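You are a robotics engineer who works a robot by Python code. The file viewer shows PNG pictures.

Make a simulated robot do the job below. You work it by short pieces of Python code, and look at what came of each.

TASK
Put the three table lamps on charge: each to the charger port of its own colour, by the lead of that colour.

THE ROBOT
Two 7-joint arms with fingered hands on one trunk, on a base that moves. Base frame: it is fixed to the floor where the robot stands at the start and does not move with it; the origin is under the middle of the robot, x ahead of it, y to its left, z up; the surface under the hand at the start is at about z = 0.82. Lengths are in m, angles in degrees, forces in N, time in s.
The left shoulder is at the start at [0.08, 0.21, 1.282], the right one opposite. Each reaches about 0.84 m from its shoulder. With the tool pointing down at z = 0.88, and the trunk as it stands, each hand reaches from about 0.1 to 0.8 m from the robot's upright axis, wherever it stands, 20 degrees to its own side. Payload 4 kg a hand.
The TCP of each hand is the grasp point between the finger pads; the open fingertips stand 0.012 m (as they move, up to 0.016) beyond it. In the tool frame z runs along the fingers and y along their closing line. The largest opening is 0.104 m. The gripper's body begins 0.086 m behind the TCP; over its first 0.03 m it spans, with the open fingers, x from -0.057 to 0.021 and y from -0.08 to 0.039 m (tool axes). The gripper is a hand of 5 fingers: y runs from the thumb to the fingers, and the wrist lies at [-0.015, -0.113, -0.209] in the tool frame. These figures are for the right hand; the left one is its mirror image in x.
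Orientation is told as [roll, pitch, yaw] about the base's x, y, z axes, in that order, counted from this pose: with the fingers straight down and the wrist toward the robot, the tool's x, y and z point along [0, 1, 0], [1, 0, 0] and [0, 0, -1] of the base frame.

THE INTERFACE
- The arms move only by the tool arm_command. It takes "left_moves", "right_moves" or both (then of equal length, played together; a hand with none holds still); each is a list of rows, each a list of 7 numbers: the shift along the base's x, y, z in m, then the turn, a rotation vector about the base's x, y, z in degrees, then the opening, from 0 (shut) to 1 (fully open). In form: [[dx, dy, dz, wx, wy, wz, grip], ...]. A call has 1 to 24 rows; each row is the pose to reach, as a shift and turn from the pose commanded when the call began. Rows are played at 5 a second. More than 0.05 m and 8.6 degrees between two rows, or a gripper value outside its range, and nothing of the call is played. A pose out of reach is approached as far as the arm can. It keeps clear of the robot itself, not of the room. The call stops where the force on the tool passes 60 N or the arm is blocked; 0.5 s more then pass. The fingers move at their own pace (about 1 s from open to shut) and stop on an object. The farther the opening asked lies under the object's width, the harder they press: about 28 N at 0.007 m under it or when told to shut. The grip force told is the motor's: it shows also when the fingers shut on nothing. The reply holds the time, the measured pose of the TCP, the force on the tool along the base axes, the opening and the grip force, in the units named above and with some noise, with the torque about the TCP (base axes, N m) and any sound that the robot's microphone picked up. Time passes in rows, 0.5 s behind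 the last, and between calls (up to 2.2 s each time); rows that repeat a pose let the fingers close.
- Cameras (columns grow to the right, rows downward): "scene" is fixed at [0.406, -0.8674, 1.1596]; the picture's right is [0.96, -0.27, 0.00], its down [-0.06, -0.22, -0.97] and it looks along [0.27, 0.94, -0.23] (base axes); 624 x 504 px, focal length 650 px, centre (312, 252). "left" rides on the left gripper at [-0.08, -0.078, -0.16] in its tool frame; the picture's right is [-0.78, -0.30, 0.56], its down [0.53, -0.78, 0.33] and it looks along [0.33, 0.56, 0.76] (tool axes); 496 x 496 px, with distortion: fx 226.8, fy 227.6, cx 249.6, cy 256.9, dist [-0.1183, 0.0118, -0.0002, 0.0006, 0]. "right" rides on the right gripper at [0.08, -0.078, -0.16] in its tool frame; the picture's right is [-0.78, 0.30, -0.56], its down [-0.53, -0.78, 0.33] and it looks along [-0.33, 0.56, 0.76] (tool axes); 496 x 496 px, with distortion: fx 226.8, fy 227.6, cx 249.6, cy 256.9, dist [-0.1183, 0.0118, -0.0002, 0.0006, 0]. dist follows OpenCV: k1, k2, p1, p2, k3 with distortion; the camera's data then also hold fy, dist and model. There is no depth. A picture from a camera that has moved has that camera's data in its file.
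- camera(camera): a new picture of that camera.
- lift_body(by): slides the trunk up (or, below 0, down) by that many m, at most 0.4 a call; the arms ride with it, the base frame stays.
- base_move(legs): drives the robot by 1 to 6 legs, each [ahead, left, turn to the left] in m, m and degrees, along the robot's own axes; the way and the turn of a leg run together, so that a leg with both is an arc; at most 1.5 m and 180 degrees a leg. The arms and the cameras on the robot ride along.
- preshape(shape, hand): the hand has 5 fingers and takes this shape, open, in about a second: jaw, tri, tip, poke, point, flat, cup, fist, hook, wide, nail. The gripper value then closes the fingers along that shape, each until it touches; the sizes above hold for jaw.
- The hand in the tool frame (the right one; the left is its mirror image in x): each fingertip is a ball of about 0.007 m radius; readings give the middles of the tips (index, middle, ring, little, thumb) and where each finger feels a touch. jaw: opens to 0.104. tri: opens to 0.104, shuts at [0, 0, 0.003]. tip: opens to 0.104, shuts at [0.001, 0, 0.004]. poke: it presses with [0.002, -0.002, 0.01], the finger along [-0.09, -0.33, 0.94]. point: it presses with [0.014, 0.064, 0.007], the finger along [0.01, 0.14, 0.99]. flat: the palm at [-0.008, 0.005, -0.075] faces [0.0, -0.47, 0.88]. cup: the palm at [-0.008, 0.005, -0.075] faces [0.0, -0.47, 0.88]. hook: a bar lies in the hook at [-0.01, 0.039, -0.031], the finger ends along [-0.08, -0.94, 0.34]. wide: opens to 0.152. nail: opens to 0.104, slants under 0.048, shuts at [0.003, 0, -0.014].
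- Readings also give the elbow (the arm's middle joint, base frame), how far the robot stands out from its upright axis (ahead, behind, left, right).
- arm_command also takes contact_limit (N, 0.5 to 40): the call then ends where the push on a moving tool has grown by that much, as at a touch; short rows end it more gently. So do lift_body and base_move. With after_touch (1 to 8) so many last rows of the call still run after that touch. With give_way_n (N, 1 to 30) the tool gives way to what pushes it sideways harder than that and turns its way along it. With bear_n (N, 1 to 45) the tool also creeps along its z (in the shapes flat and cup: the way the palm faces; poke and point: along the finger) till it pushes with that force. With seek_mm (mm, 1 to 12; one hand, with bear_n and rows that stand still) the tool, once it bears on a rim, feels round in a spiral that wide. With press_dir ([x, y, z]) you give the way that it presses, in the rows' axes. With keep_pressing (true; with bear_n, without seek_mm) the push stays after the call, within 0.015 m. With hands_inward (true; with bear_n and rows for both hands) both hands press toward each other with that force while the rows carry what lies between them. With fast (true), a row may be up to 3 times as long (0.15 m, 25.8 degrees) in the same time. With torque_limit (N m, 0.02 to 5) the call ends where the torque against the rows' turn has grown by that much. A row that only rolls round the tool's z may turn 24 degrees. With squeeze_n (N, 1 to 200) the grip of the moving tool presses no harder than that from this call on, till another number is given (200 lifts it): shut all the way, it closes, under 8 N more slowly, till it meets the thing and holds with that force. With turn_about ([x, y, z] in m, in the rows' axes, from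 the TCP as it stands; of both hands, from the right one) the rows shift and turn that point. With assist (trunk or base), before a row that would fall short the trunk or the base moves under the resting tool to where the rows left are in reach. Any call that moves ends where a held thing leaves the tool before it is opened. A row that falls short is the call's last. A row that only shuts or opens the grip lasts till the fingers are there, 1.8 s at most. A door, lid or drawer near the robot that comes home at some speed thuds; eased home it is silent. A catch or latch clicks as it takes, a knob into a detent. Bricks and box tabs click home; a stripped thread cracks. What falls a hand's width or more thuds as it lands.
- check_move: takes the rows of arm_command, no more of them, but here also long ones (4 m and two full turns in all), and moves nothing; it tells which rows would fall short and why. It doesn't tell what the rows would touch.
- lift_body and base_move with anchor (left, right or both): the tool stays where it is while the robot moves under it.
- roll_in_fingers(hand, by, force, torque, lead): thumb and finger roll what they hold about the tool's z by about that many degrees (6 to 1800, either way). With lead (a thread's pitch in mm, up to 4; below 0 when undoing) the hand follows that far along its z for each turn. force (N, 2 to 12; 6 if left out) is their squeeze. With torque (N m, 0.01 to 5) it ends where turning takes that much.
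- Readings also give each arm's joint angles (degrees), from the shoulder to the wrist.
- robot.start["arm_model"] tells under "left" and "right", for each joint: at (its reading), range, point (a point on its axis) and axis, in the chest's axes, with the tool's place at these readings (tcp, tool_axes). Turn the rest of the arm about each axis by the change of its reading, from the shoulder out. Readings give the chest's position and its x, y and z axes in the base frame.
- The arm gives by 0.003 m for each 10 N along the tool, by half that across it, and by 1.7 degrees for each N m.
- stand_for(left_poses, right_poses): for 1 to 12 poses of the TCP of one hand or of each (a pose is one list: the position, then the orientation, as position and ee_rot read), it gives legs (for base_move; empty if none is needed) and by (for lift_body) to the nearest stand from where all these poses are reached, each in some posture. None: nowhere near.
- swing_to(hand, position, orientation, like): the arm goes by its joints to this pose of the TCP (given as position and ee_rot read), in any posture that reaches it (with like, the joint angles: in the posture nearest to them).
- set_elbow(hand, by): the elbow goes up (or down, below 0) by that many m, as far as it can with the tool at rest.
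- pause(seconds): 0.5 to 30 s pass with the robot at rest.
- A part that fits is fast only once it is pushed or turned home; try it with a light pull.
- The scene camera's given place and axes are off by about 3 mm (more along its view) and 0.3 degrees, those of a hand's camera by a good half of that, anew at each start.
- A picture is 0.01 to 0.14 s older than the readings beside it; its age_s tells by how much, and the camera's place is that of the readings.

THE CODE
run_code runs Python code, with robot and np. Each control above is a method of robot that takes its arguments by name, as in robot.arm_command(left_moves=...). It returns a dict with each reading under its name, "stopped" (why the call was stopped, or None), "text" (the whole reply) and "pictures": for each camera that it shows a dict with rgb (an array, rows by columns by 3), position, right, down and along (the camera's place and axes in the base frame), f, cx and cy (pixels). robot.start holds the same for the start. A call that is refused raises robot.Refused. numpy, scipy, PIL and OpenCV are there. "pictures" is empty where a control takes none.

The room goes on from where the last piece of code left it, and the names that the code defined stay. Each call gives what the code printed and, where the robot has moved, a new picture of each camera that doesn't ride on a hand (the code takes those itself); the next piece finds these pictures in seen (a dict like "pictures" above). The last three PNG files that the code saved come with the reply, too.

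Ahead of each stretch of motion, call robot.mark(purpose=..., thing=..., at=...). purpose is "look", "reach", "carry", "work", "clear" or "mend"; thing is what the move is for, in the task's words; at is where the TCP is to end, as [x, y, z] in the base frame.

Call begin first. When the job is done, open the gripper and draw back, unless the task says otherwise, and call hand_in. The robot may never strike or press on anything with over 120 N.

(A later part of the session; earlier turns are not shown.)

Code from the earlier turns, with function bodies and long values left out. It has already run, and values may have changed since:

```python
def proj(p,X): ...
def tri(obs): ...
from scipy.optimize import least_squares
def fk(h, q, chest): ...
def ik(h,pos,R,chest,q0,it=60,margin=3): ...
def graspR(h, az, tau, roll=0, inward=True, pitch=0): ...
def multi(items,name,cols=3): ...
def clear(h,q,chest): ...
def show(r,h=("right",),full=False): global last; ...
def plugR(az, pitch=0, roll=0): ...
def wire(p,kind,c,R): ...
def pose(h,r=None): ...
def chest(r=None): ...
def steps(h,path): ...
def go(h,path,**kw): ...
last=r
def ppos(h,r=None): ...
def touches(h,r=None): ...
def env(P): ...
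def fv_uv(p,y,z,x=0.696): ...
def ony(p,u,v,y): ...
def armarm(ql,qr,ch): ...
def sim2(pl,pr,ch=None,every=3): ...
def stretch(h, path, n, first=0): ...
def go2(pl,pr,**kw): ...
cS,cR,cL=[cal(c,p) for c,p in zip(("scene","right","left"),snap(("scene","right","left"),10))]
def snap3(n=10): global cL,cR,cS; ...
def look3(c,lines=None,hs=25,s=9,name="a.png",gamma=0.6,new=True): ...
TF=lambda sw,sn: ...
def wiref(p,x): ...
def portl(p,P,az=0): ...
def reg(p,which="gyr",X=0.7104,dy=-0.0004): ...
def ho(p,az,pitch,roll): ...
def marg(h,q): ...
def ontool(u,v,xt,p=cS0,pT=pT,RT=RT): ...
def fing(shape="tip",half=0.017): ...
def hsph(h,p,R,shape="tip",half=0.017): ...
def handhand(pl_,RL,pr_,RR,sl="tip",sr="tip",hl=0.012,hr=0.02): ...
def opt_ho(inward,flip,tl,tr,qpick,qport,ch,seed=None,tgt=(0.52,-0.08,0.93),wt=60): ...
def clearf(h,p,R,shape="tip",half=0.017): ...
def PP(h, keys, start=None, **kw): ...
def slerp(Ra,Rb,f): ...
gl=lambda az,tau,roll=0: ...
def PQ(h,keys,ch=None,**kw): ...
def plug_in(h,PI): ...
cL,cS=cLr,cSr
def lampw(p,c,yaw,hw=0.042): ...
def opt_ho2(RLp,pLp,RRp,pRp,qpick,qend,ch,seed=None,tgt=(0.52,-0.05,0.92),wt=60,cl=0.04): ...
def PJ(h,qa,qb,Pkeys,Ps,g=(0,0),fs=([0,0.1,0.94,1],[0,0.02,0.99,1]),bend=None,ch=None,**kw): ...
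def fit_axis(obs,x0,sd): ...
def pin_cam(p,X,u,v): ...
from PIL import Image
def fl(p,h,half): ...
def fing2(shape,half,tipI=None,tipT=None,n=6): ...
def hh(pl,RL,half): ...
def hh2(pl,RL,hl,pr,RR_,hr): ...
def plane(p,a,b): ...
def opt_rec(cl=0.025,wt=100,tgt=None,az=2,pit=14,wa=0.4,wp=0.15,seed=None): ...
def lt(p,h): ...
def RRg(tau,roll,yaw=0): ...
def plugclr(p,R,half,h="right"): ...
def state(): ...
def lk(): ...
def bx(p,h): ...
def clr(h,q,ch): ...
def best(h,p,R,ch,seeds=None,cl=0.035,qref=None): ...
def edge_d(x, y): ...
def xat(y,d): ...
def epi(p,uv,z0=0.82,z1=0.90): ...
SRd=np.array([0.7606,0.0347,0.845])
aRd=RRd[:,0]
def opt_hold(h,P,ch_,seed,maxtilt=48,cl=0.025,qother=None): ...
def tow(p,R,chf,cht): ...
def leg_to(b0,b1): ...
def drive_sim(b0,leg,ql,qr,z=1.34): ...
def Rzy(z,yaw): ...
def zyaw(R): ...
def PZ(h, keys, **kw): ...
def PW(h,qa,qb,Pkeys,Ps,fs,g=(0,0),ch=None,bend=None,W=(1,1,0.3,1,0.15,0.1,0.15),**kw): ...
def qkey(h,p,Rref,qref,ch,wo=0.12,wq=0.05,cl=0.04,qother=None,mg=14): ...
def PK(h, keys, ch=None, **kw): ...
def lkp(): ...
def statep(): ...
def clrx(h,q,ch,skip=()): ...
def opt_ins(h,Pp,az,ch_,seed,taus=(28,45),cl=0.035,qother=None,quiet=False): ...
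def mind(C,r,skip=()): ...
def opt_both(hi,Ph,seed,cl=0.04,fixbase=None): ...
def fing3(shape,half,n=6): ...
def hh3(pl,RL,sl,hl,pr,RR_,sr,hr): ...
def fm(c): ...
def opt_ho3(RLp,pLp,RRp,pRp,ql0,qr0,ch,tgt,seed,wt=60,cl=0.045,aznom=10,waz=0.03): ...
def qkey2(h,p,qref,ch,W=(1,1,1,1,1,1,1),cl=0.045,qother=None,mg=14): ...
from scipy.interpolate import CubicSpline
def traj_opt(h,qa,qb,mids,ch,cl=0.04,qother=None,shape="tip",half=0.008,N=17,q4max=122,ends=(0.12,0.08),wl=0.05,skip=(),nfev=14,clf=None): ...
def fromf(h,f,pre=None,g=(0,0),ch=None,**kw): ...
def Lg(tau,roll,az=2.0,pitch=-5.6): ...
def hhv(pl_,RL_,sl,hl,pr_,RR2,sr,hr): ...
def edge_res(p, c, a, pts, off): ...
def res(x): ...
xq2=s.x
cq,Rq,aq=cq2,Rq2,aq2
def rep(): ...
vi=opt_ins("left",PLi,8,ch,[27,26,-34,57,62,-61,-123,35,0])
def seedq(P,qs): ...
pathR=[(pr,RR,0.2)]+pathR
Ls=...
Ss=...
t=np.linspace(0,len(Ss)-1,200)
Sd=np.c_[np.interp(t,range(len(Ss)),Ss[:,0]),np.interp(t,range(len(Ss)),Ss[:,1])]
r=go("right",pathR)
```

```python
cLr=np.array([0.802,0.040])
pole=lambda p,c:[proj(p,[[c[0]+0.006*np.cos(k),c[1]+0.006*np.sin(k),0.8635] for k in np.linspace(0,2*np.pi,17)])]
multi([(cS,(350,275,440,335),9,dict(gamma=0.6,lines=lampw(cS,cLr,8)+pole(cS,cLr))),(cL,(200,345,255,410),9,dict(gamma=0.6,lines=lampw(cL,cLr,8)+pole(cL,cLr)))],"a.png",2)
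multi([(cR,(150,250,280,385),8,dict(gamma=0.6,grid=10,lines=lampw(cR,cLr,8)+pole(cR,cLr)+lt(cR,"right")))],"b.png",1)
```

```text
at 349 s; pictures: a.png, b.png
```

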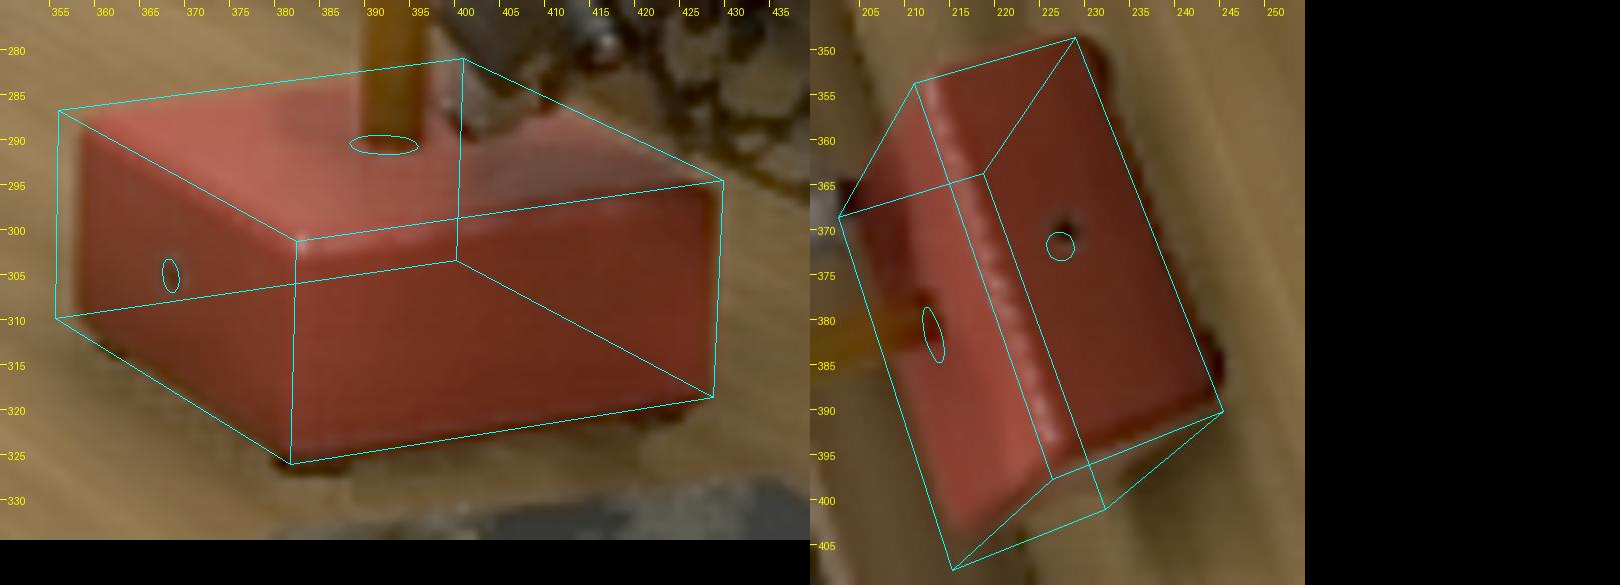

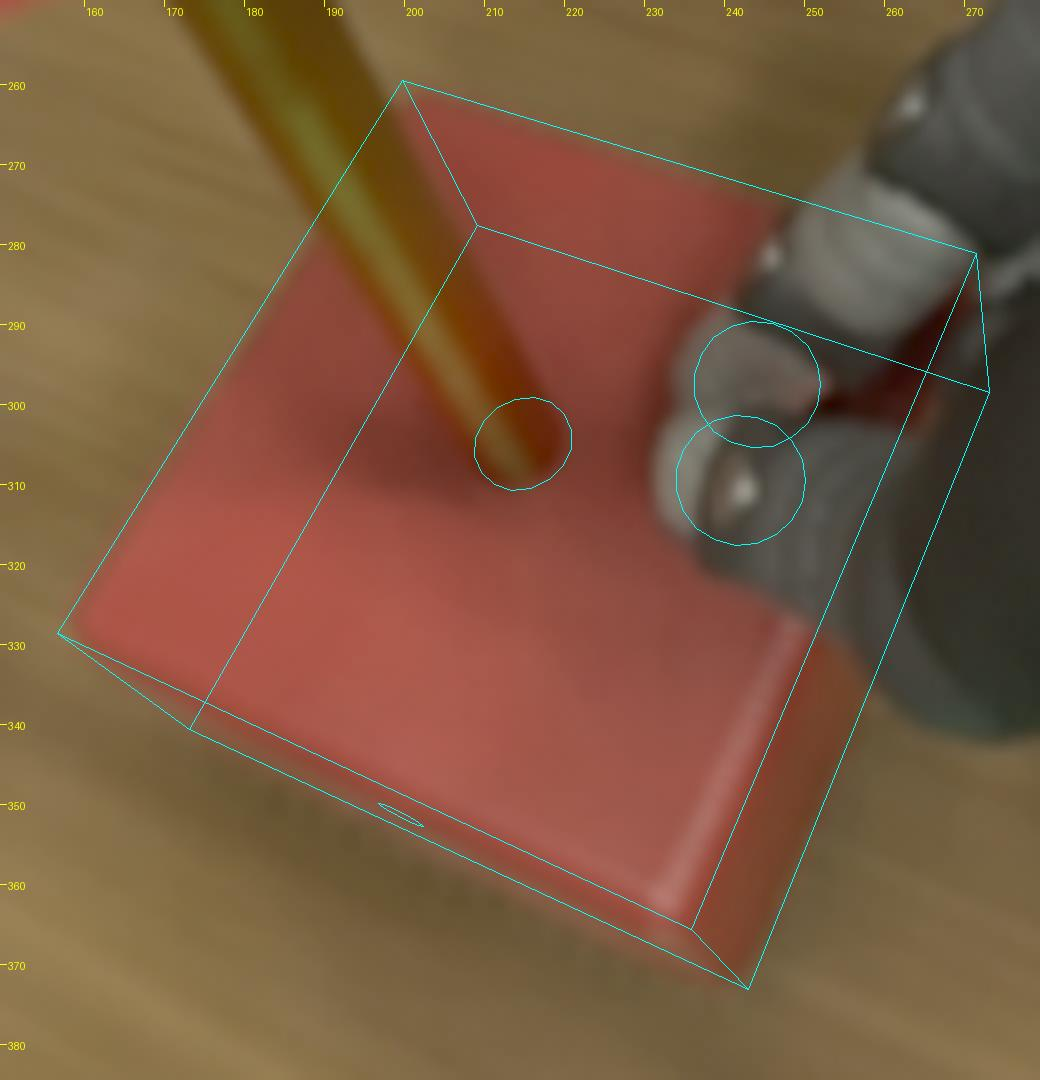

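```python
pp=ppos("right"); d=np.array([0.815,0.0145,0])-[pp[0],pp[1],0]; print(pp,d)
pr,RR=pose("right")
robot.mark(purpose="work",thing="red lamp",at=[float(pr[0]+d[0]),float(pr[1]+d[1]),0.872])
rows=[[d[0]*0.6,d[1]*0.6,-0.002,0,0,0,0],[d[0],d[1],-0.004,0,0,0,0]]+[[d[0],d[1],-0.004,0,0,0,0]]*6
r=robot.arm_command(right_moves=[[float(x) for x in k] for k in rows],bear_n=15,press_dir=[0,0,-1],keep_pressing=True,squeeze_n=16); show(r,("right",)); print(ppos("right"),touches("right"))
snap3()
multi([(cS,(350,275,440,335),9,dict(gamma=0.6,lines=lampw(cS,cLr,8)+pole(cS,cLr))),(cR,(150,250,280,385),4,dict(gamma=0.6,grid=10,lines=lampw(cR,cLr,8)+pole(cR,cLr)+lt(cR,"right")))],"a.png",2)
```

```text
[0.8107 0.0102 0.8807] [0.0043 0.0043 0.    ]
t 350.4 stopped: None
  right pos [0.8201, 0.0099, 0.8749] rot [43.1, 1.4, 14.1] F [-5.2, -8.2, 13.9] T [-0.07, 0.24, 0.11] w 0.0 gf 15.2
   q [-13.4, 42.0, -16.1, 28.2, 54.9, -24.1, 5.1] elbow [0.5216, -0.3406, 1.1064] tips [0.0029, 0.0013, 0.0049] [0.001, -0.0068, 0.0026]
  > left_touch: [[-0.0027, 0.0062, 0.0037], -, -, -, [-0.001, -0.0057, 0.003]]
  > right_touch: [-, -, -, -, [-0.0009, -0.0058, 0.008]]
  > right joints allow a turn about the tool's z of: [0.0, 0.0]
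[0.8164 0.0131 0.8736] [[0.8132 0.0131 0.8686]]
at 351 s; pictures: scene, a.png
```

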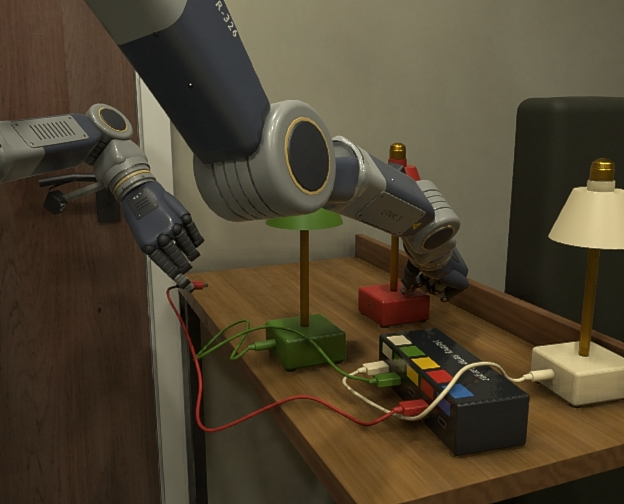

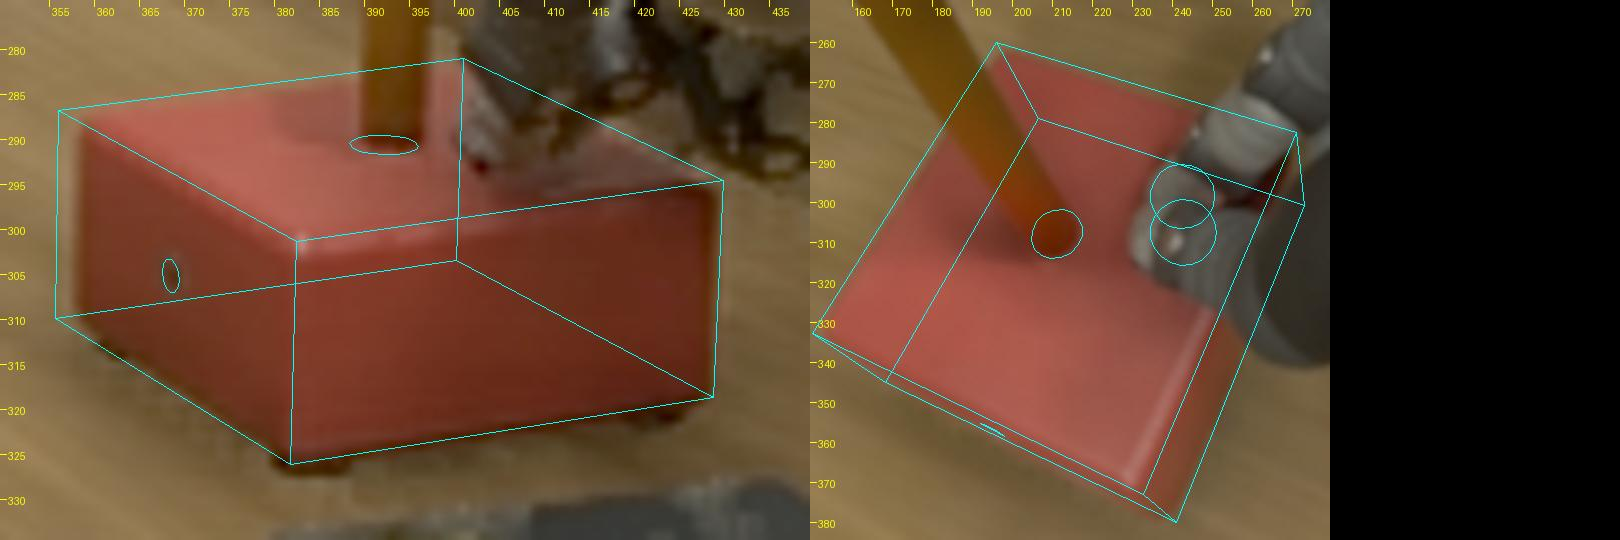

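```python
print(pose("left")[0],last["chest position"],last["chest axes"])
rows=[[-0.0015,-0.0015,0,0,0,0,0],[-0.003,-0.003,0,0,0,0,0]]+[[-0.003,-0.003,0,0,0,0,0]]*3
r=robot.arm_command(right_moves=rows,bear_n=15,press_dir=[0,0,-1],keep_pressing=True); show(r,("right","left")); print(ppos("right"),touches("right"),last["chest position"])
snap3()
multi([(cS,(350,275,440,335),9,dict(gamma=0.6,lines=lampw(cS,cLr,8)+pole(cS,cLr))),(cS,(165,260,225,310),11,dict(gamma=0.6,lines=lt(cS,"left")))],"a.png",2)
```

```text
[0.4813 0.0039 0.9118] [0.2226, -0.2436, 1.3423] [[0.9656, 0.2599, 0.0008], [-0.2599, 0.9656, 0.001], [-0.0005, -0.0012, 1.0]]
t 351.9 stopped: None
  right pos [0.8177, 0.0101, 0.8751] rot [43.4, 1.2, 14.0] F [-1.5, -2.0, 14.6] T [0.04, 0.11, 0.04] w 0.0 gf 15.6
   q [-13.1, 41.0, -16.0, 29.5, 54.6, -23.9, 5.2] elbow [0.5186, -0.3446, 1.1038] tips [0.0029, 0.0013, 0.0049] [0.0021, -0.0054, 0.0025]
  left pos [0.4815, 0.0052, 0.9132] rot [31.4, 4.9, -86.9] F [0.8, 0.0, 0.3] T [0.01, -0.02, 0.01] w 0.0077 gf 12.8
   q [54.2, -21.8, -20.0, 113.8, 35.6, -99.3, -144.9] elbow [0.1917, -0.1378, 1.0709] tips [-0.0013, 0.0105, 0.0038] [-0.0027, -0.0115, 0.0031]
  > left_touch: [[-0.0016, 0.0064, 0.0032], -, -, -, [-0.0019, -0.0061, 0.0033]]
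  > right joints allow a turn about the tool's z of: [0.0, 0.0]
[0.8146 0.0138 0.8742] [] [0.2231, -0.2419, 1.3421]
at 352 s; pictures: scene, a.png
```

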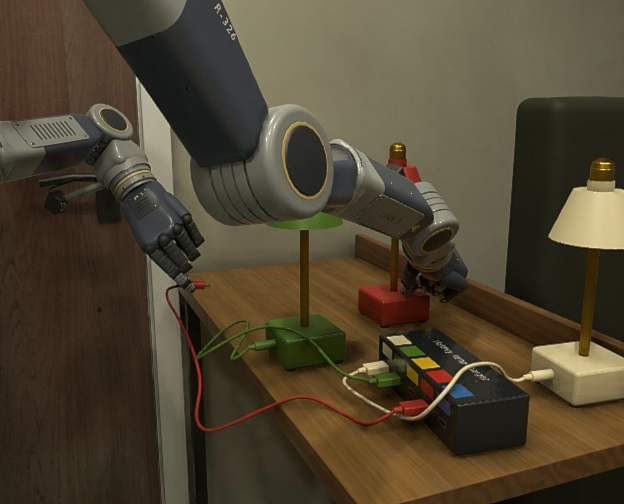

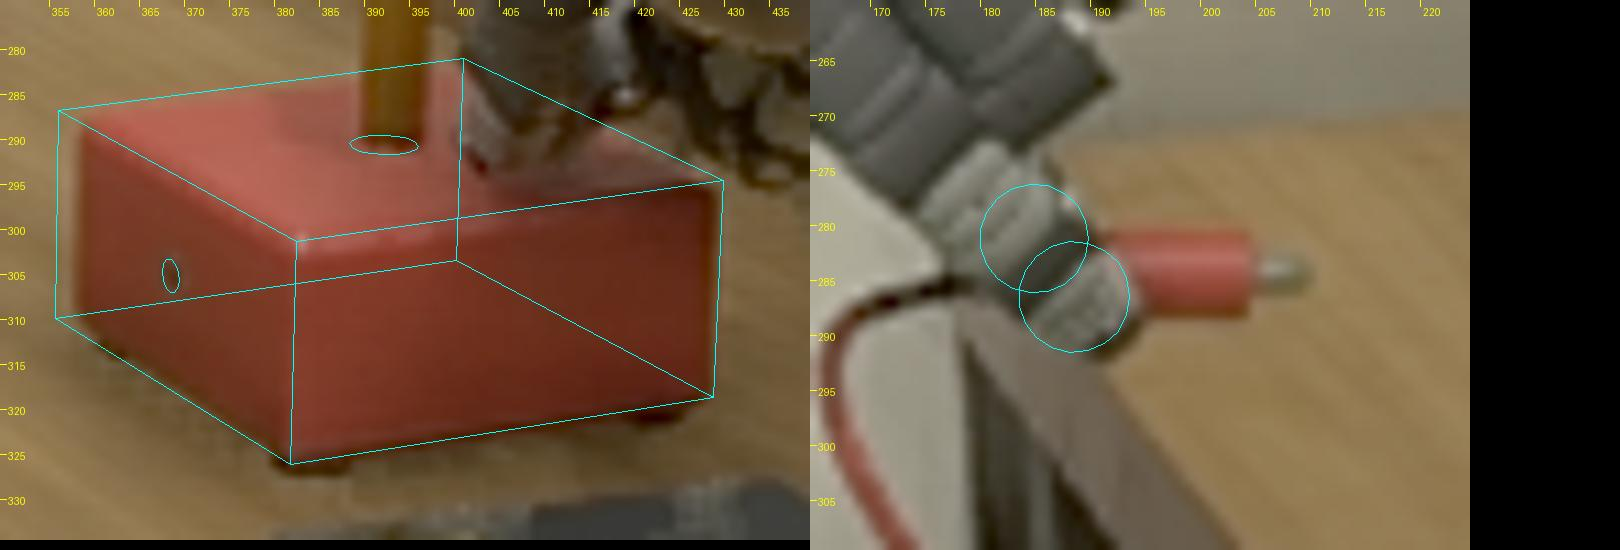

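```python
PLp=ppos("left"); pl,RL=pose("left")
obs=[(cS,0.0215,210.0,284.1),(cS,0.0135,204.2,284.3),(cL,-0.0135,257.6,293.4)]
eS=[(193,280.2),(203,280.2),(195,288.3),(203,288.3)]; eL=[(245.3,301),(250.5,292.7)]
def res(x):
    az,pi,a0=x[:3]; a=plugR(az,pi)[:,0]; c=PLp+x[3:6]*1e-3-a*a0*1e-3; oS,oL=x[6:8],x[8:10]
    o=[proj(p,c+a*s)[0]+(oS if p is cS else oL)-[u,v] for p,s,u,v in obs]
    return np.r_[np.concatenate(o)/0.5,np.array(edge_res(cS,c,a,eS,oS))/0.35,np.array(edge_res(cL,c,a,eL,oL))/0.6,x[3:6]/0.4,(oS-[0.7,0])/0.7,(oL-[0.4,-2])/0.8,(a@RL[:,1])*57.3/2]
s=least_squares(res,[3,-5,-7,0,0,0,0,0,0,0]); cov=np.linalg.inv(s.jac.T@s.jac); print(s.x.round(1),np.sqrt(np.diag(cov)).round(1))
aP=plugR(*s.x[:2])[:,0]; cP=PLp+s.x[3:6]*1e-3-aP*s.x[2]*1e-3
a_t=RL.T@aP; c_t=RL.T@(cP-pl); print("axis in tool",a_t.round(3),"tau",np.degrees(np.arcsin(a_t[2])).round(1),"centre in tool",c_t.round(4))
# cord length
from scipy.ndimage import distance_transform_edt, map_coordinates
def dmap(p):
    a=p["rgb"].astype(float); m=(a[...,0]>1.9*a[...,1])&(a[...,0]>1.9*a[...,2])&(a[...,1]<1.35*a[...,2]+4)&(a[...,0]>30); return distance_transform_edt(~m)
DS,DL=dmap(cS),dmap(cL)
X0=np.array([(0.468,0.004,0.909),(0.45,-0.011,0.897),(0.467,-0.017,0.865),(0.483,-0.014,0.815),(0.483,-0.063,0.771),(0.48,-0.11,0.756),(0.497,-0.163,0.78),(0.537,-0.192,0.805),(0.566,-0.208,0.823),(0.595,-0.24,0.826),(0.615,-0.285,0.826),(0.655,-0.305,0.838)])
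tt=np.linspace(0,1,90)
def curve(v): return CubicSpline(np.linspace(0,1,len(X0)),v.reshape(-1,3))(tt)
def res2(v):
    C=curve(v); o=[]
    for p,D in ((cS,DS),(cL,DL)):
        uv=proj(p,C); o.append(map_coordinates(D,[uv[:,1],uv[:,0]],order=1,mode="nearest"))
    return np.r_[np.concatenate(o),100*(v-X0.ravel())]
s2=least_squares(res2,X0.ravel(),x_scale=0.005,loss="soft_l1",max_nfev=60); C=curve(s2.x); print("len",np.linalg.norm(np.diff(C,axis=0),axis=1).sum(),s2.x.reshape(-1,3).round(3).tolist())
multi([(cS,(150,260,440,440),3,dict(gamma=0.6,grid=20,lines=[proj(cS,C)])),(cL,(170,170,350,350),3,dict(gamma=0.6,grid=20,lines=[proj(cL,C)]))],"a.png",2)
```

```text
[ 3.2 -5.3 -9.3 -0.1  0.3 -0.5  1.   0.2  2.2 -1.3] [1.5 1.1 1.  0.4 0.4 0.3 0.6 0.3 0.5 0.6]
axis in tool [0.802 0.007 0.597] tau 36.7 centre in tool [ 0.0052 -0.0007  0.0094]
len 0.574882002573599 [[0.452, -0.013, 0.902], [0.454, -0.016, 0.896], [0.467, -0.02, 0.864], [0.486, -0.021, 0.814], [0.484, -0.067, 0.773], [0.477, -0.107, 0.764], [0.49, -0.148, 0.769], [0.551, -0.201, 0.818], [0.553, -0.201, 0.816], [0.565, -0.211, 0.824], [0.654, -0.288, 0.841], [0.67, -0.295, 0.848]]
at 352 s; pictures: a.png
```

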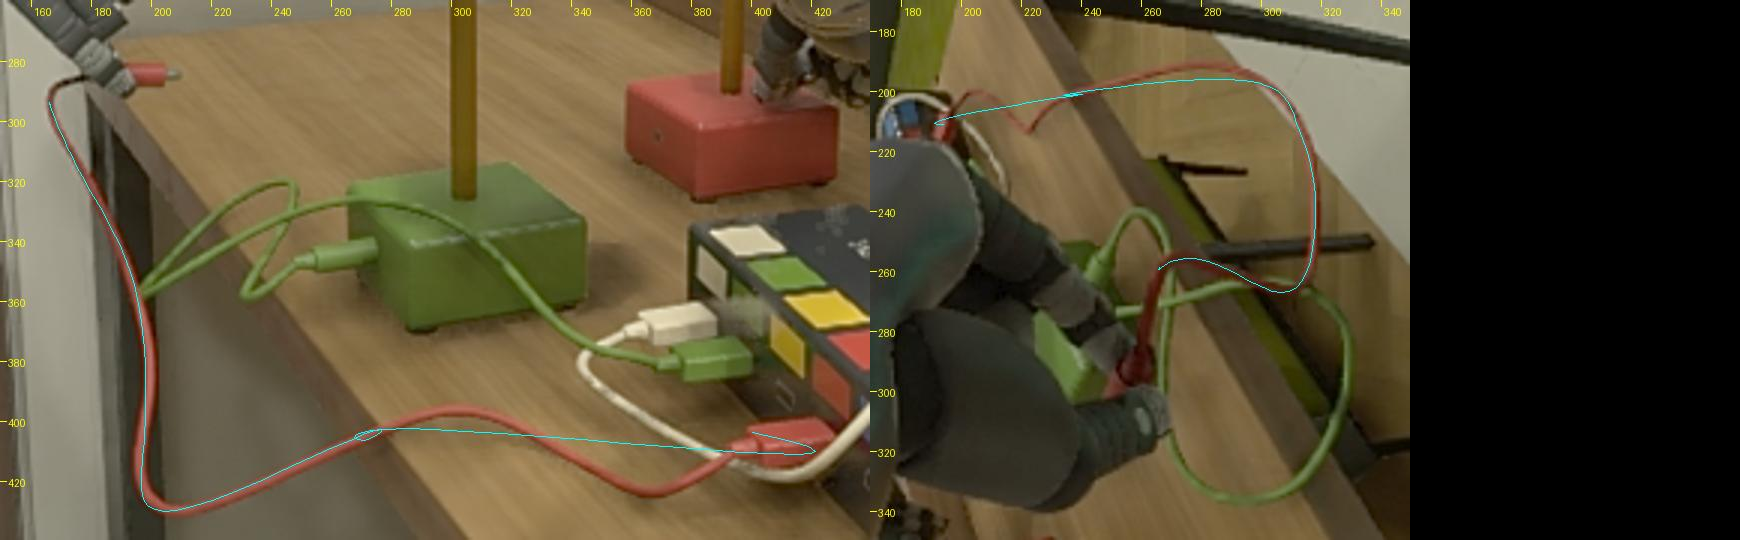

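```python
ch=chest(); ql=np.array(last["left_joint angles"]); qr=np.array(last["right_joint angles"]); pl,RL=pose("left")
tauP=float(np.degrees(np.arcsin(a_t[2])))
RLi=graspR("left",8.5,tauP,0); tip_t=c_t+a_t*0.0215
print("plug dir at goal",(RLi@a_t).round(3))
S3=SRd+np.array([0.0003,-0.0015,0])
p_pre=S3-aRd*0.02+np.array([0,0,0.002])-RLi@tip_t
q_pre,ok=ik("left",p_pre,RLi,ch,vi[:7]); print(ok,p_pre.round(4),q_pre.round(),clear("left",q_pre,ch),clearf("left",p_pre,RLi,"tip",0.011),armarm(q_pre,qr,ch))
def seedL(P,qs):
    def res(q):
        p,R,_,_=fk("left",q,ch); return np.r_[(p-P)*1000,0.2*(q-qs),0.6*max(0,-100-q[5]),0.6*max(0,q[3]-116)]
    return least_squares(res,qs).x
vias=[(0.505,0.06,0.985),(0.56,0.115,1.015),(0.635,0.105,0.965),(0.685,0.055,0.895)]; sv=(0.2,0.4,0.62,0.83)
qs=[seedL(np.array(P),ql+(q_pre-ql)*w_) for P,w_ in zip(vias,(0.08,0.25,0.55,0.85))]
for P,q in zip(vias,qs):
    R=fk("left",q,ch)[1]; a=R@a_t; print(P,q.round(),"az",np.degrees(np.arctan2(a[1],a[0])).round(),"pitch",np.degrees(np.arcsin(a[2])).round(),"y",R[:,1].round(2),clear("left",q,ch))
pathL=PK("left",[(0,pl,ql,0)]+[(s_,np.array(P),q,0) for s_,P,q in zip(sv,vias,qs)]+[(1,p_pre,q_pre,0)],dp=0.022,da=6)
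pathL[-1]=(p_pre,RLi,0)
_=sim2(pathL,None,every=2)
A0=np.array([0.655,-0.295,0.84]); PO=np.array([0.617,-0.076,0.88])
for p,R,g in pathL[::2]:
    e=p+R@(c_t-a_t*0.0205); print(e.round(3),"straight",np.linalg.norm(e-A0).round(3),"round pole",(np.linalg.norm(e-PO)+np.linalg.norm(PO-A0)).round(3),clearf("left",p,R,"tip",0.011))
```

```text
plug dir at goal [ 0.99   0.141 -0.   ]
True [0.7103 0.0252 0.8515] [  31.   19.  -34.   65.   59.  -60. -126.] (0.025, 'base_g', 'hand') (0.019, 'table', 'index0') (0.062, 'hand', 'hand')
(0.505, 0.06, 0.985) [  57.  -16.  -14.  120.   49. -101. -142.] az 10.0 pitch 8.0 y [ 0.2  -0.98 -0.07] (0.107, 'lamp_g', 'hand')
(0.56, 0.115, 1.015) [  54.   -5.  -18.  117.   47.  -92. -140.] az 9.0 pitch 15.0 y [ 0.23 -0.94 -0.24] (0.116, 'lamp_g', 'hand')
(0.635, 0.105, 0.965) [  46.    5.  -24.   98.   50.  -79. -134.] az 10.0 pitch 12.0 y [ 0.21 -0.97 -0.13] (0.078, 'lamp_g', 'hand')
(0.685, 0.055, 0.895) [  38.   14.  -30.   77.   57.  -69. -129.] az 9.0 pitch 4.0 y [ 0.16 -0.99  0.  ] (0.061, 'lamp_g', 'hand')
left 26 [0.0207 3.0765]
0 True True [  55.  -21.  -20.  114.   37. -100. -145.] [-13.  41. -16.  30.  55. -24.   5.] [(0.085, 'lamp_g', 'hand'), (0.041, 'lamp_r', 'hand'), (0.219, 'hand', 'fore')]
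2 True True [  57.  -21.  -18.  116.   40. -101. -145.] [-13.  41. -16.  30.  55. -24.   5.] [(0.089, 'lamp_g', 'hand'), (0.041, 'lamp_r', 'hand'), (0.224, 'hand', 'fore')]
4 True True [  59.  -20.  -16.  119.   46. -102. -145.] [-13.  41. -16.  30.  55. -24.   5.] [(0.097, 'lamp_g', 'hand'), (0.041, 'lamp_r', 'hand'), (0.233, 'hand', 'hand')]
6 True True [  60.  -16.  -17.  120.   49. -102. -142.] [-13.  41. -16.  30.  55. -24.   5.] [(0.108, 'lamp_g', 'hand'), (0.041, 'lamp_r', 'hand'), (0.229, 'hand', 'hand')]
8 True True [  60.  -10.  -19.  119.   49. -100. -140.] [-13.  41. -16.  30.  55. -24.   5.] [(0.116, 'lamp_g', 'hand'), (0.041, 'lamp_r', 'hand'), (0.223, 'hand', 'hand')]
10 True True [  59.   -5.  -22.  118.   47.  -95. -140.] [-13.  41. -16.  30.  55. -24.   5.] [(0.119, 'lamp_g', 'hand'), (0.041, 'lamp_r', 'hand'), (0.212, 'hand', 'hand')]
12 True True [  56.   -3.  -25.  112.   47.  -87. -139.] [-13.  41. -16.  30.  55. -24.   5.] [(0.1, 'lamp_g', 'hand'), (0.041, 'lamp_r', 'hand'), (0.183, 'hand', 'hand')]
14 True True [  53.    2.  -28.  104.   49.  -82. -136.] [-13.  41. -16.  30.  55. -24.   5.] [(0.085, 'lamp_g', 'hand'), (0.041, 'lamp_r', 'hand'), (0.158, 'hand', 'hand')]
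16 True True [  50.    7.  -30.   95.   52.  -77. -133.] [-13.  41. -16.  30.  55. -24.   5.] [(0.073, 'lamp_g', 'hand'), (0.041, 'lamp_r', 'hand'), (0.136, 'hand', 'hand')]
18 True True [  47.   10.  -32.   87.   55.  -73. -131.] [-13.  41. -16.  30.  55. -24.   5.] [(0.062, 'lamp_g', 'hand'), (0.041, 'lamp_r', 'hand'), (0.117, 'hand', 'hand')]
20 True True [  42.   13.  -34.   79.   57.  -69. -128.] [-13.  41. -16.  30.  55. -24.   5.] [(0.061, 'lamp_g', 'hand'), (0.041, 'lamp_r', 'hand'), (0.102, 'hand', 'hand')]
22 True True [  37.   17.  -36.   71.   59.  -64. -127.] [-13.  41. -16.  30.  55. -24.   5.] [(0.049, 'base_g', 'hand'), (0.041, 'lamp_r', 'hand'), (0.082, 'hand', 'hand')]
24 True True [  34.   19.  -37.   66.   60.  -60. -126.] [-13.  41. -16.  30.  55. -24.   5.] [(0.029, 'base_g', 'hand'), (0.041, 'lamp_r', 'hand'), (0.065, 'hand', 'hand')]
25 True True [  33.   19.  -37.   66.   60.  -60. -126.] [-13.  41. -16.  30.  55. -24.   5.] [(0.025, 'base_g', 'hand'), (0.041, 'lamp_r', 'hand'), (0.062, 'hand', 'hand')]
worst [(0.025, 'base_g', 'hand', 25), (0.041, 'lamp_r', 'hand', 0), (0.062, 'hand', 'hand', 25)]
[0.471 0.008 0.914] straight 0.363 round pole 0.398 (0.088, 'lamp_g', 'lit1')
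[0.474 0.018 0.93 ] straight 0.373 round pole 0.404 (0.09, 'lamp_g', 'lit1')
[0.481 0.036 0.955] straight 0.391 round pole 0.417 (0.094, 'lamp_g', 'ring1')
[0.496 0.061 0.981] straight 0.415 round pole 0.435 (0.099, 'lamp_g', 'ring1')
[0.515 0.089 0.997] straight 0.438 round pole 0.452 (0.105, 'lamp_g', 'mid1')
[0.541 0.113 1.007] straight 0.455 round pole 0.466 (0.108, 'lamp_g', 'mid1')
[0.578 0.114 0.998] straight 0.445 round pole 0.453 (0.093, 'lamp_g', 'mid1')
[0.608 0.109 0.975] straight 0.429 round pole 0.434 (0.08, 'lamp_g', 'mid0')
[0.634 0.1   0.949] straight 0.411 round pole 0.416 (0.067, 'lamp_g', 'mid0')
[0.654 0.081 0.923] straight 0.385 round pole 0.393 (0.051, 'lamp_g', 'mid0')
[0.671 0.059 0.896] straight 0.358 round pole 0.372 (0.043, 'lamp_g', 'ring0')
[0.688 0.039 0.868] straight 0.337 round pole 0.361 (0.041, 'table', 'thumb0')
[0.698 0.027 0.851] straight 0.325 round pole 0.36 (0.023, 'table', 'index0')
at 352 s; pictures: none, as the robot has not moved
```

```python
pathL=PK("left",[(0,pl,ql,0)]+[(s_,np.array(P),q,0) for s_,P,q in zip(sv,vias,qs)]+[(1,p_pre,q_pre,0)],dp=0.028,da=6)
pathL[-1]=(p_pre,RLi,0)
k=int(np.argmin([np.linalg.norm(p-[0.61,0.112,0.99]) for p,R,g in pathL])); print(k,pathL[k][0])
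robot.mark(purpose="carry",thing="red lead's round plug",at=[float(x) for x in p_pre])
r=go("left",pathL[:k+1]); show(r,("right",))
snap3()
Image.fromarray(np.hstack([cR["rgb"],cL["rgb"]])).resize((1984,992),Image.BICUBIC).save("b.png")
multi([(cS,(170,180,450,440),4,dict(gamma=0.6,grid=20))],"a.png",1)
```

```text
left 21 [0.026  3.7697]
11 [0.6137 0.1097 0.9848]
t 355.6 stopped: None
  left pos [0.6134, 0.1091, 0.9834] rot [51.1, 10.4, -77.1] F [-0.3, 0.1, 0.2] T [-0.02, -0.04, -0.03] w 0.0063 gf 13.3
   q [52.2, 0.8, -25.9, 105.3, 48.3, -82.4, -136.9] elbow [0.2319, -0.028, 1.0415] tips [-0.0013, 0.0105, 0.0038] [0.0001, -0.0104, 0.0021]
  > left_touch: [[-0.001, 0.0066, 0.0046], -, -, -, [0.0002, -0.0052, 0.0038]]
  > left joints allow a turn about the tool's z of: [200.0, -170.0]
t 355.6 stopped: None
  right pos [0.8177, 0.0101, 0.8751] rot [43.4, 1.2, 14.0] F [-1.4, -2.4, 15.0] T [0.0, 0.1, 0.04] w 0.0 gf 16.2
   q [-13.1, 41.0, -16.0, 29.6, 54.6, -23.9, 5.2] elbow [0.5184, -0.3444, 1.1029] tips [0.0029, 0.0013, 0.0049] [0.0028, -0.0059, 0.0031]
  > left_touch: [[-0.001, 0.0066, 0.0046], -, -, -, [0.0002, -0.0052, 0.0038]]
  > left joints allow a turn about the tool's z of: [200.0, -170.0]
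at 356 s; pictures: scene, b.png, a.png
```

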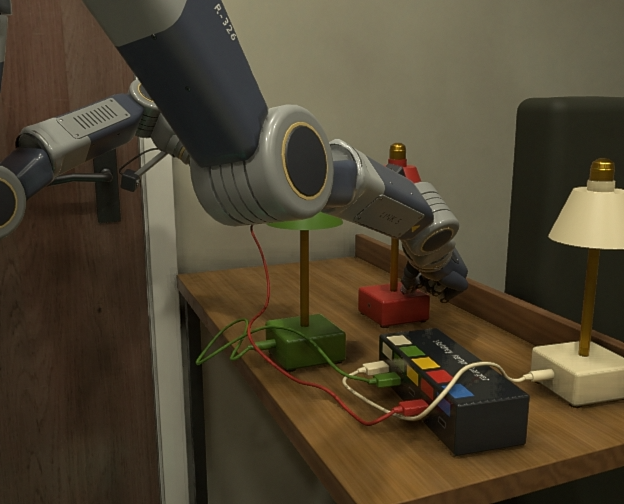

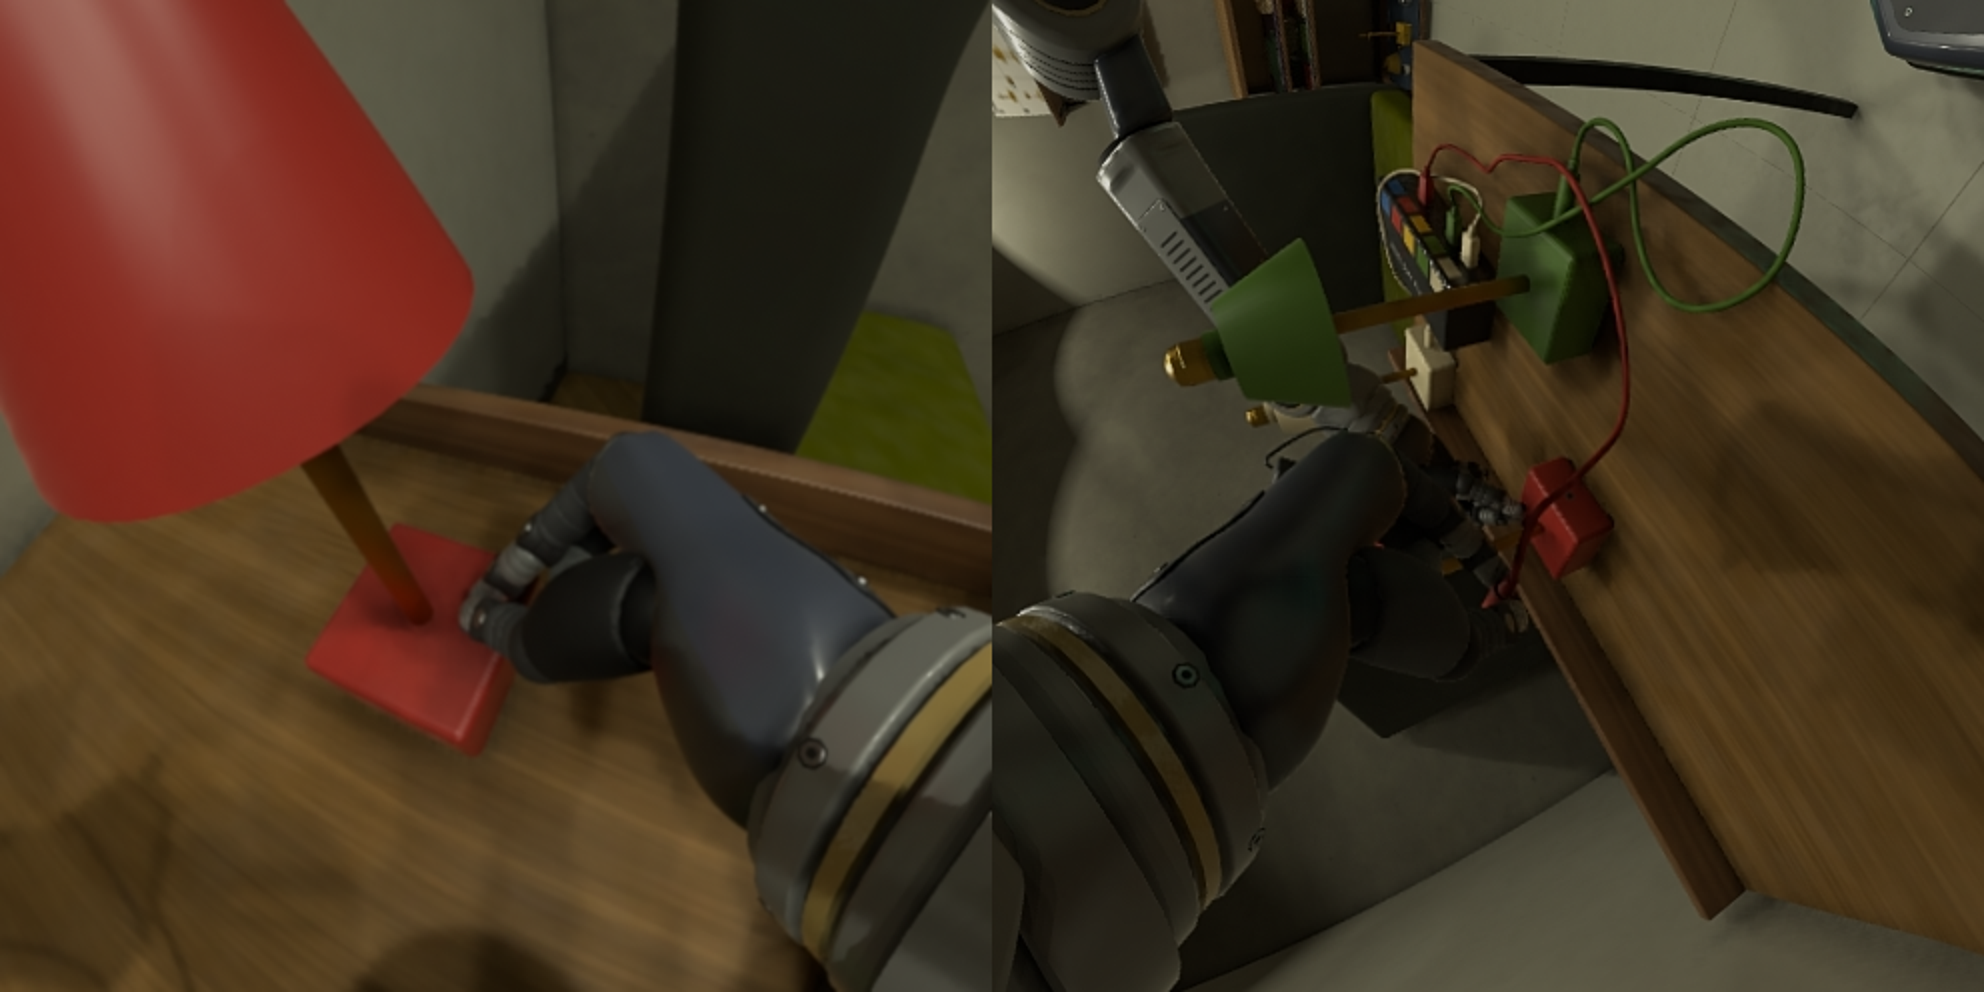

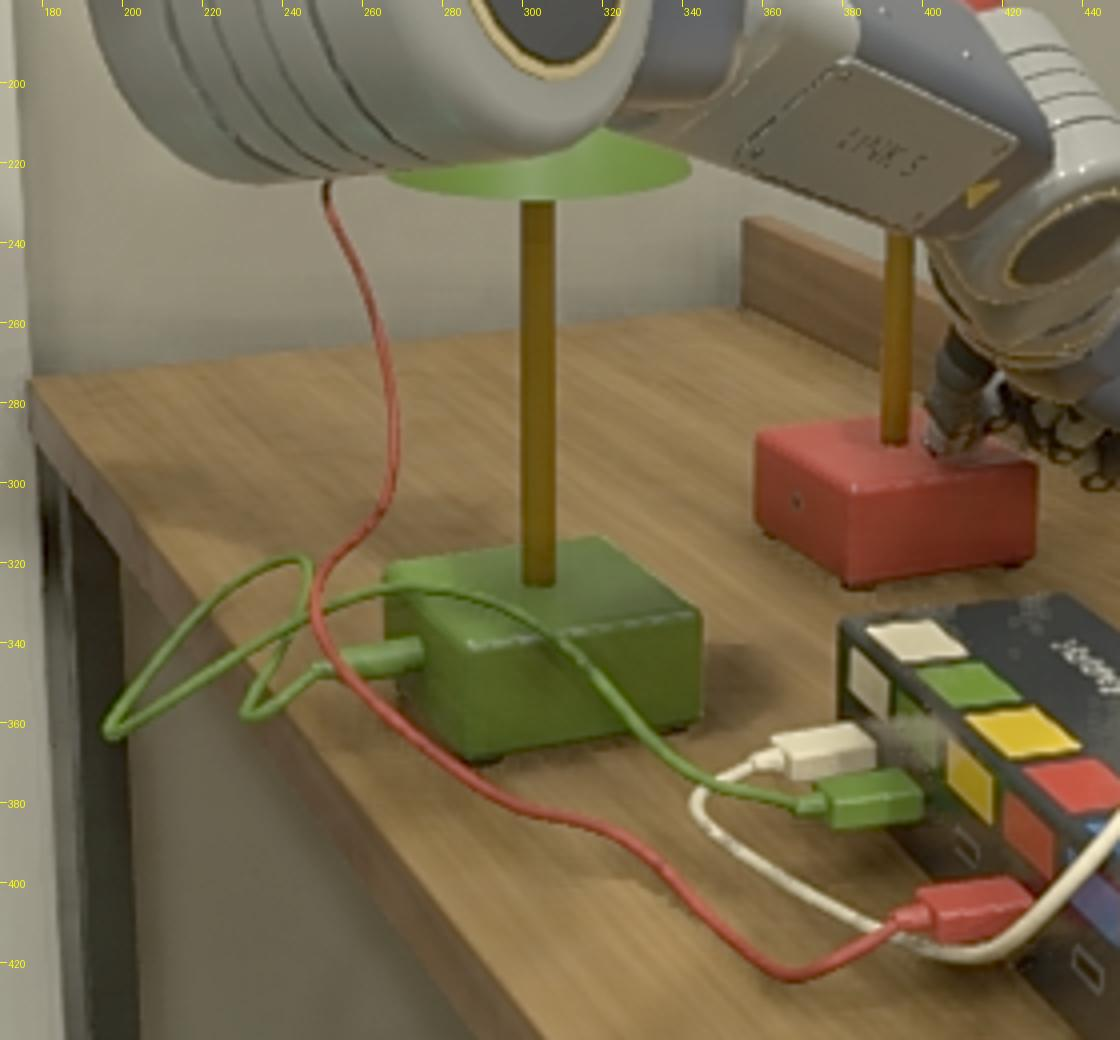

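```python
cL1=cL
p0,R0=pose("left"); rest=pathL[k+1:]
rest=[((p0+rest[0][0])/2,slerp(R0,rest[0][1],0.5),0)]+rest
print(steps("left",rest))
r=go("left",rest); show(r,("right",))
def plugL():
    p,R=pose("left"); a=R@a_t; return p+R@c_t, plugR(np.degrees(np.arctan2(a[1],a[0])),np.degrees(np.arcsin(a[2])))
def lk3(wr=True,name="a.png",new=True):
    if new: snap3()
    c,R=plugL(); W=lambda p:(wire(p,"round",c,R)+lampw(p,cLr,8.5)[-1:]) if wr else None
    u,v=proj(cL,S3)[0].round().astype(int)
    multi([(cS,(330,285,380,325),12,dict(gamma=0.6,lines=W(cS))),(cR,(160,345,215,400),10,dict(gamma=0.6,lines=W(cR))),(cL,(int(u-20),int(v-40),int(u+35),int(v+15)),10,dict(gamma=0.6,lines=W(cL)))],name,3)
lk3(); lk3(False,"b.png",False)
```

```text
[0.0252 2.9294]
t 357.9 stopped: None
  left pos [0.7113, 0.0271, 0.8524] rot [36.6, 0.2, -81.3] F [-0.3, 0.2, -0.1] T [-0.03, 0.02, -0.01] w 0.0063 gf 13.3
   q [33.7, 18.9, -37.9, 66.3, 59.8, -59.5, -125.5] elbow [0.2906, 0.0539, 1.0546] tips [-0.0013, 0.0105, 0.0038] [0.0001, -0.0104, 0.0021]
  > left_touch: [[-0.0006, 0.0053, 0.0036], -, -, -, [0.0, -0.0057, 0.0036]]
  > left joints allow a turn about the tool's z of: [210.0, -80.0]
t 357.9 stopped: None
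  right pos [0.8178, 0.0101, 0.875] rot [43.4, 1.2, 14.0] F [-1.9, -2.6, 14.8] T [0.01, 0.18, 0.07] w 0.0 gf 15.7
   q [-13.1, 40.9, -16.1, 29.7, 54.5, -23.9, 5.3] elbow [0.5184, -0.3444, 1.1029] tips [0.0029, 0.0013, 0.0049] [0.0028, -0.0059, 0.0031]
  > left_touch: [[-0.0006, 0.0053, 0.0036], -, -, -, [0.0, -0.0057, 0.0036]]
  > left joints allow a turn about the tool's z of: [210.0, -80.0]
at 358 s; pictures: scene, a.png, b.png
```

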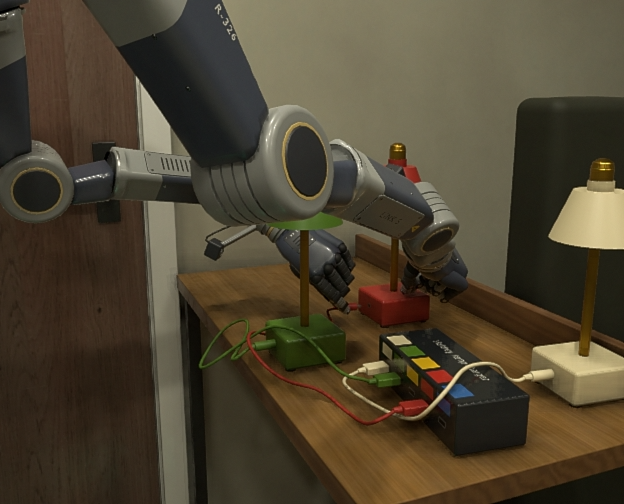

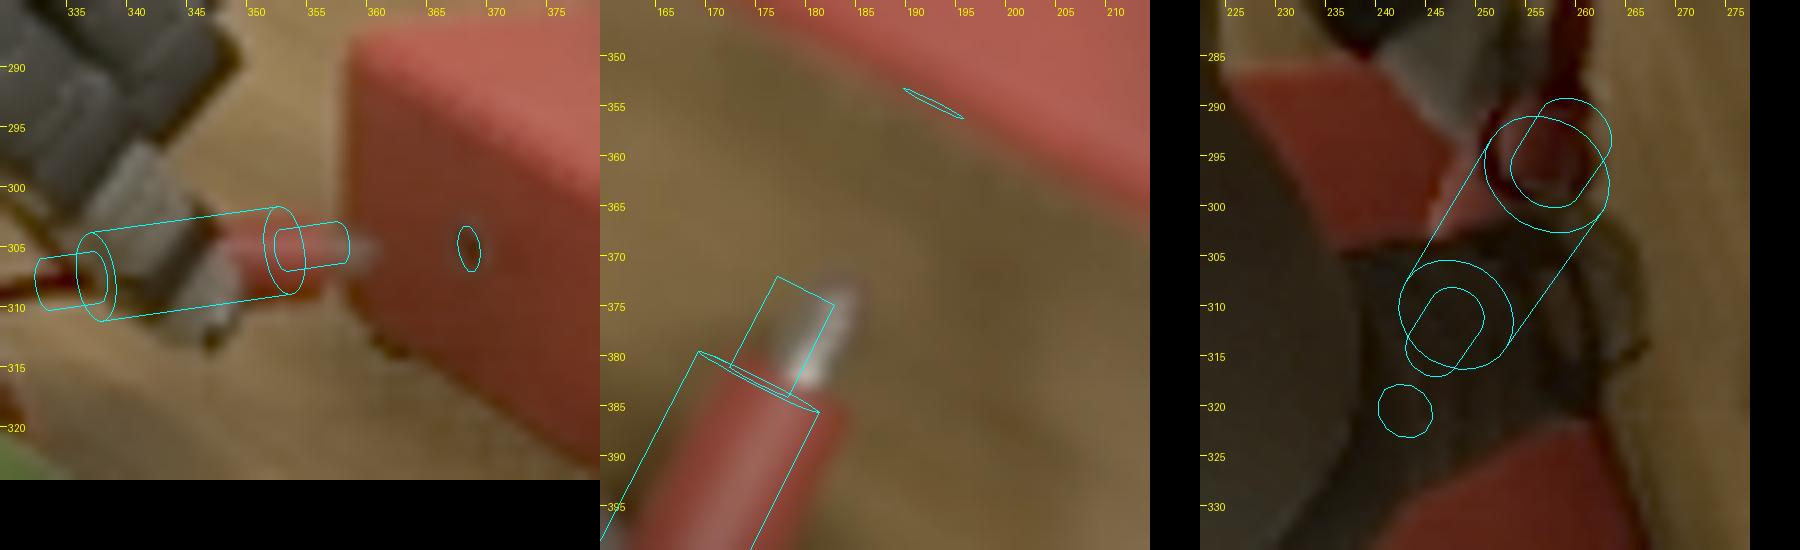

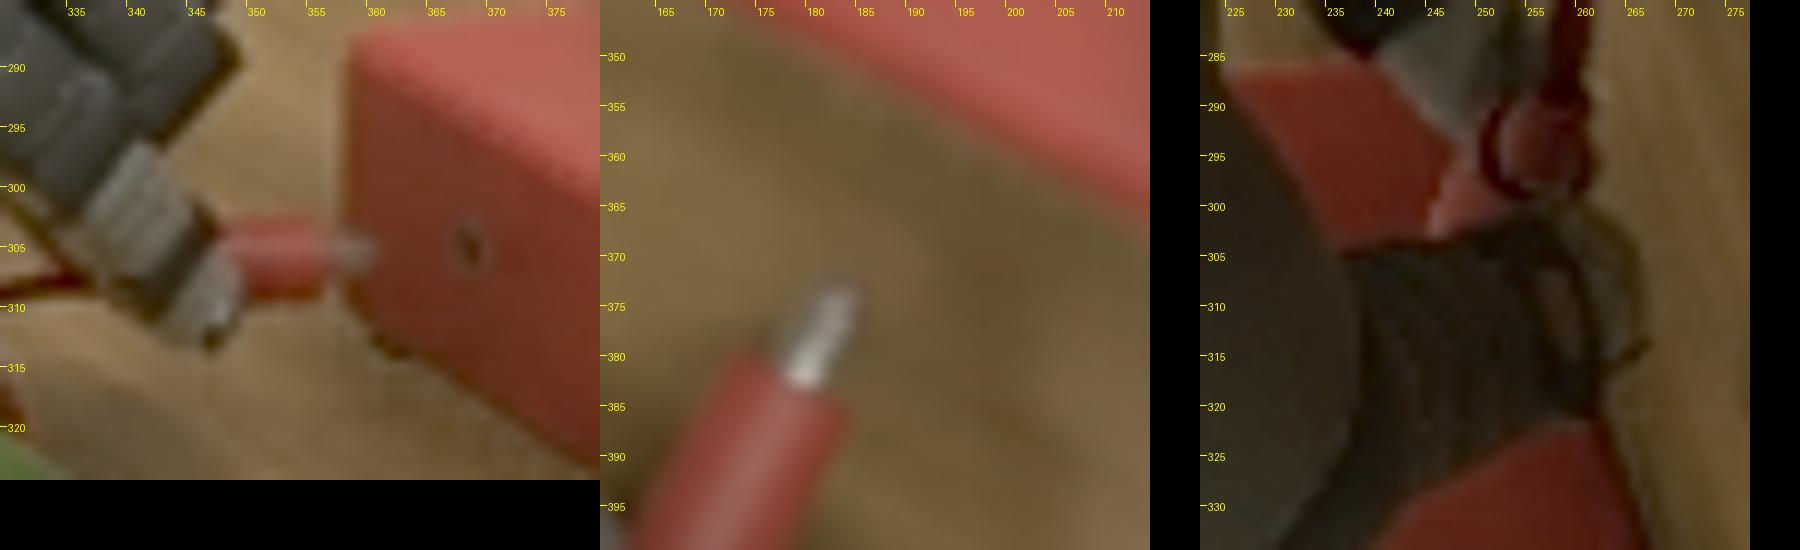

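```python
c,R=plugL()
multi([(cR,(140,290,275,420),8,dict(gamma=0.6,grid=10,lines=lampw(cR,cLr,8.5)+pole(cR,cLr)))],"a.png",1)
multi([(cR,(150,360,205,420),14,dict(gamma=0.6)),(cS,(338,294,378,318),22,dict(gamma=0.7,grid=2))],"b.png",2)
np.set_printoptions(linewidth=250)
g=cS["rgb"].astype(int)
print("cols 347..372"); print(g[300:312,347:373,1])
```

```text
cols 347..372
[[65 65 63 62 62 61 62 63 62 62 66 41 21 20 20 20 20 20 20 20 21 21 21 22 21 22]
 [67 69 64 63 63 62 59 58 59 59 61 37 21 20 20 20 20 20 20 21 20 20 20 20 20 21]
 [40 71 66 61 59 60 57 54 54 54 56 35 20 19 19 19 19 20 20 20 20 21 22 20 20 21]
 [15 41 46 43 41 41 41 40 42 48 51 33 21 20 18 18 18 18 18 19 20 22 26 22 20 20]
 [ 7 21 40 41 38 40 42 43 45 47 46 41 31 26 20 19 19 18 18 19 21 16 21 22 19 18]
 [22 53 53 50 48 48 49 49 49 50 51 56 50 42 28 19 18 18 17 18 20 16 11 24 18 16]
 [46 59 43 35 35 34 36 36 35 37 40 44 45 36 25 19 17 18 18 18 21 20 12 25 18 16]
 [57 62 53 28 22 22 24 24 24 25 27 32 32 27 18 17 17 16 17 18 19 22 20 20 17 16]
 [54 62 57 25 15 15 18 19 18 20 34 28 17 17 16 16 15 15 16 16 17 17 18 18 19 19]
 [61 61 48 22 11 11 16 14 16 24 50 33 14 14 15 15 14 15 15 16 16 15 16 18 18 18]
 [56 74 46 26 31 34 43 38 42 47 56 41 18 14 15 14 14 14 15 16 15 16 17 17 18 18]
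 [59 72 36 56 62 62 64 57 56 56 58 53 38 18 17 17 16 15 15 16 16 16 16 16 17 17]]
at 358 s; pictures: a.png, b.png
```

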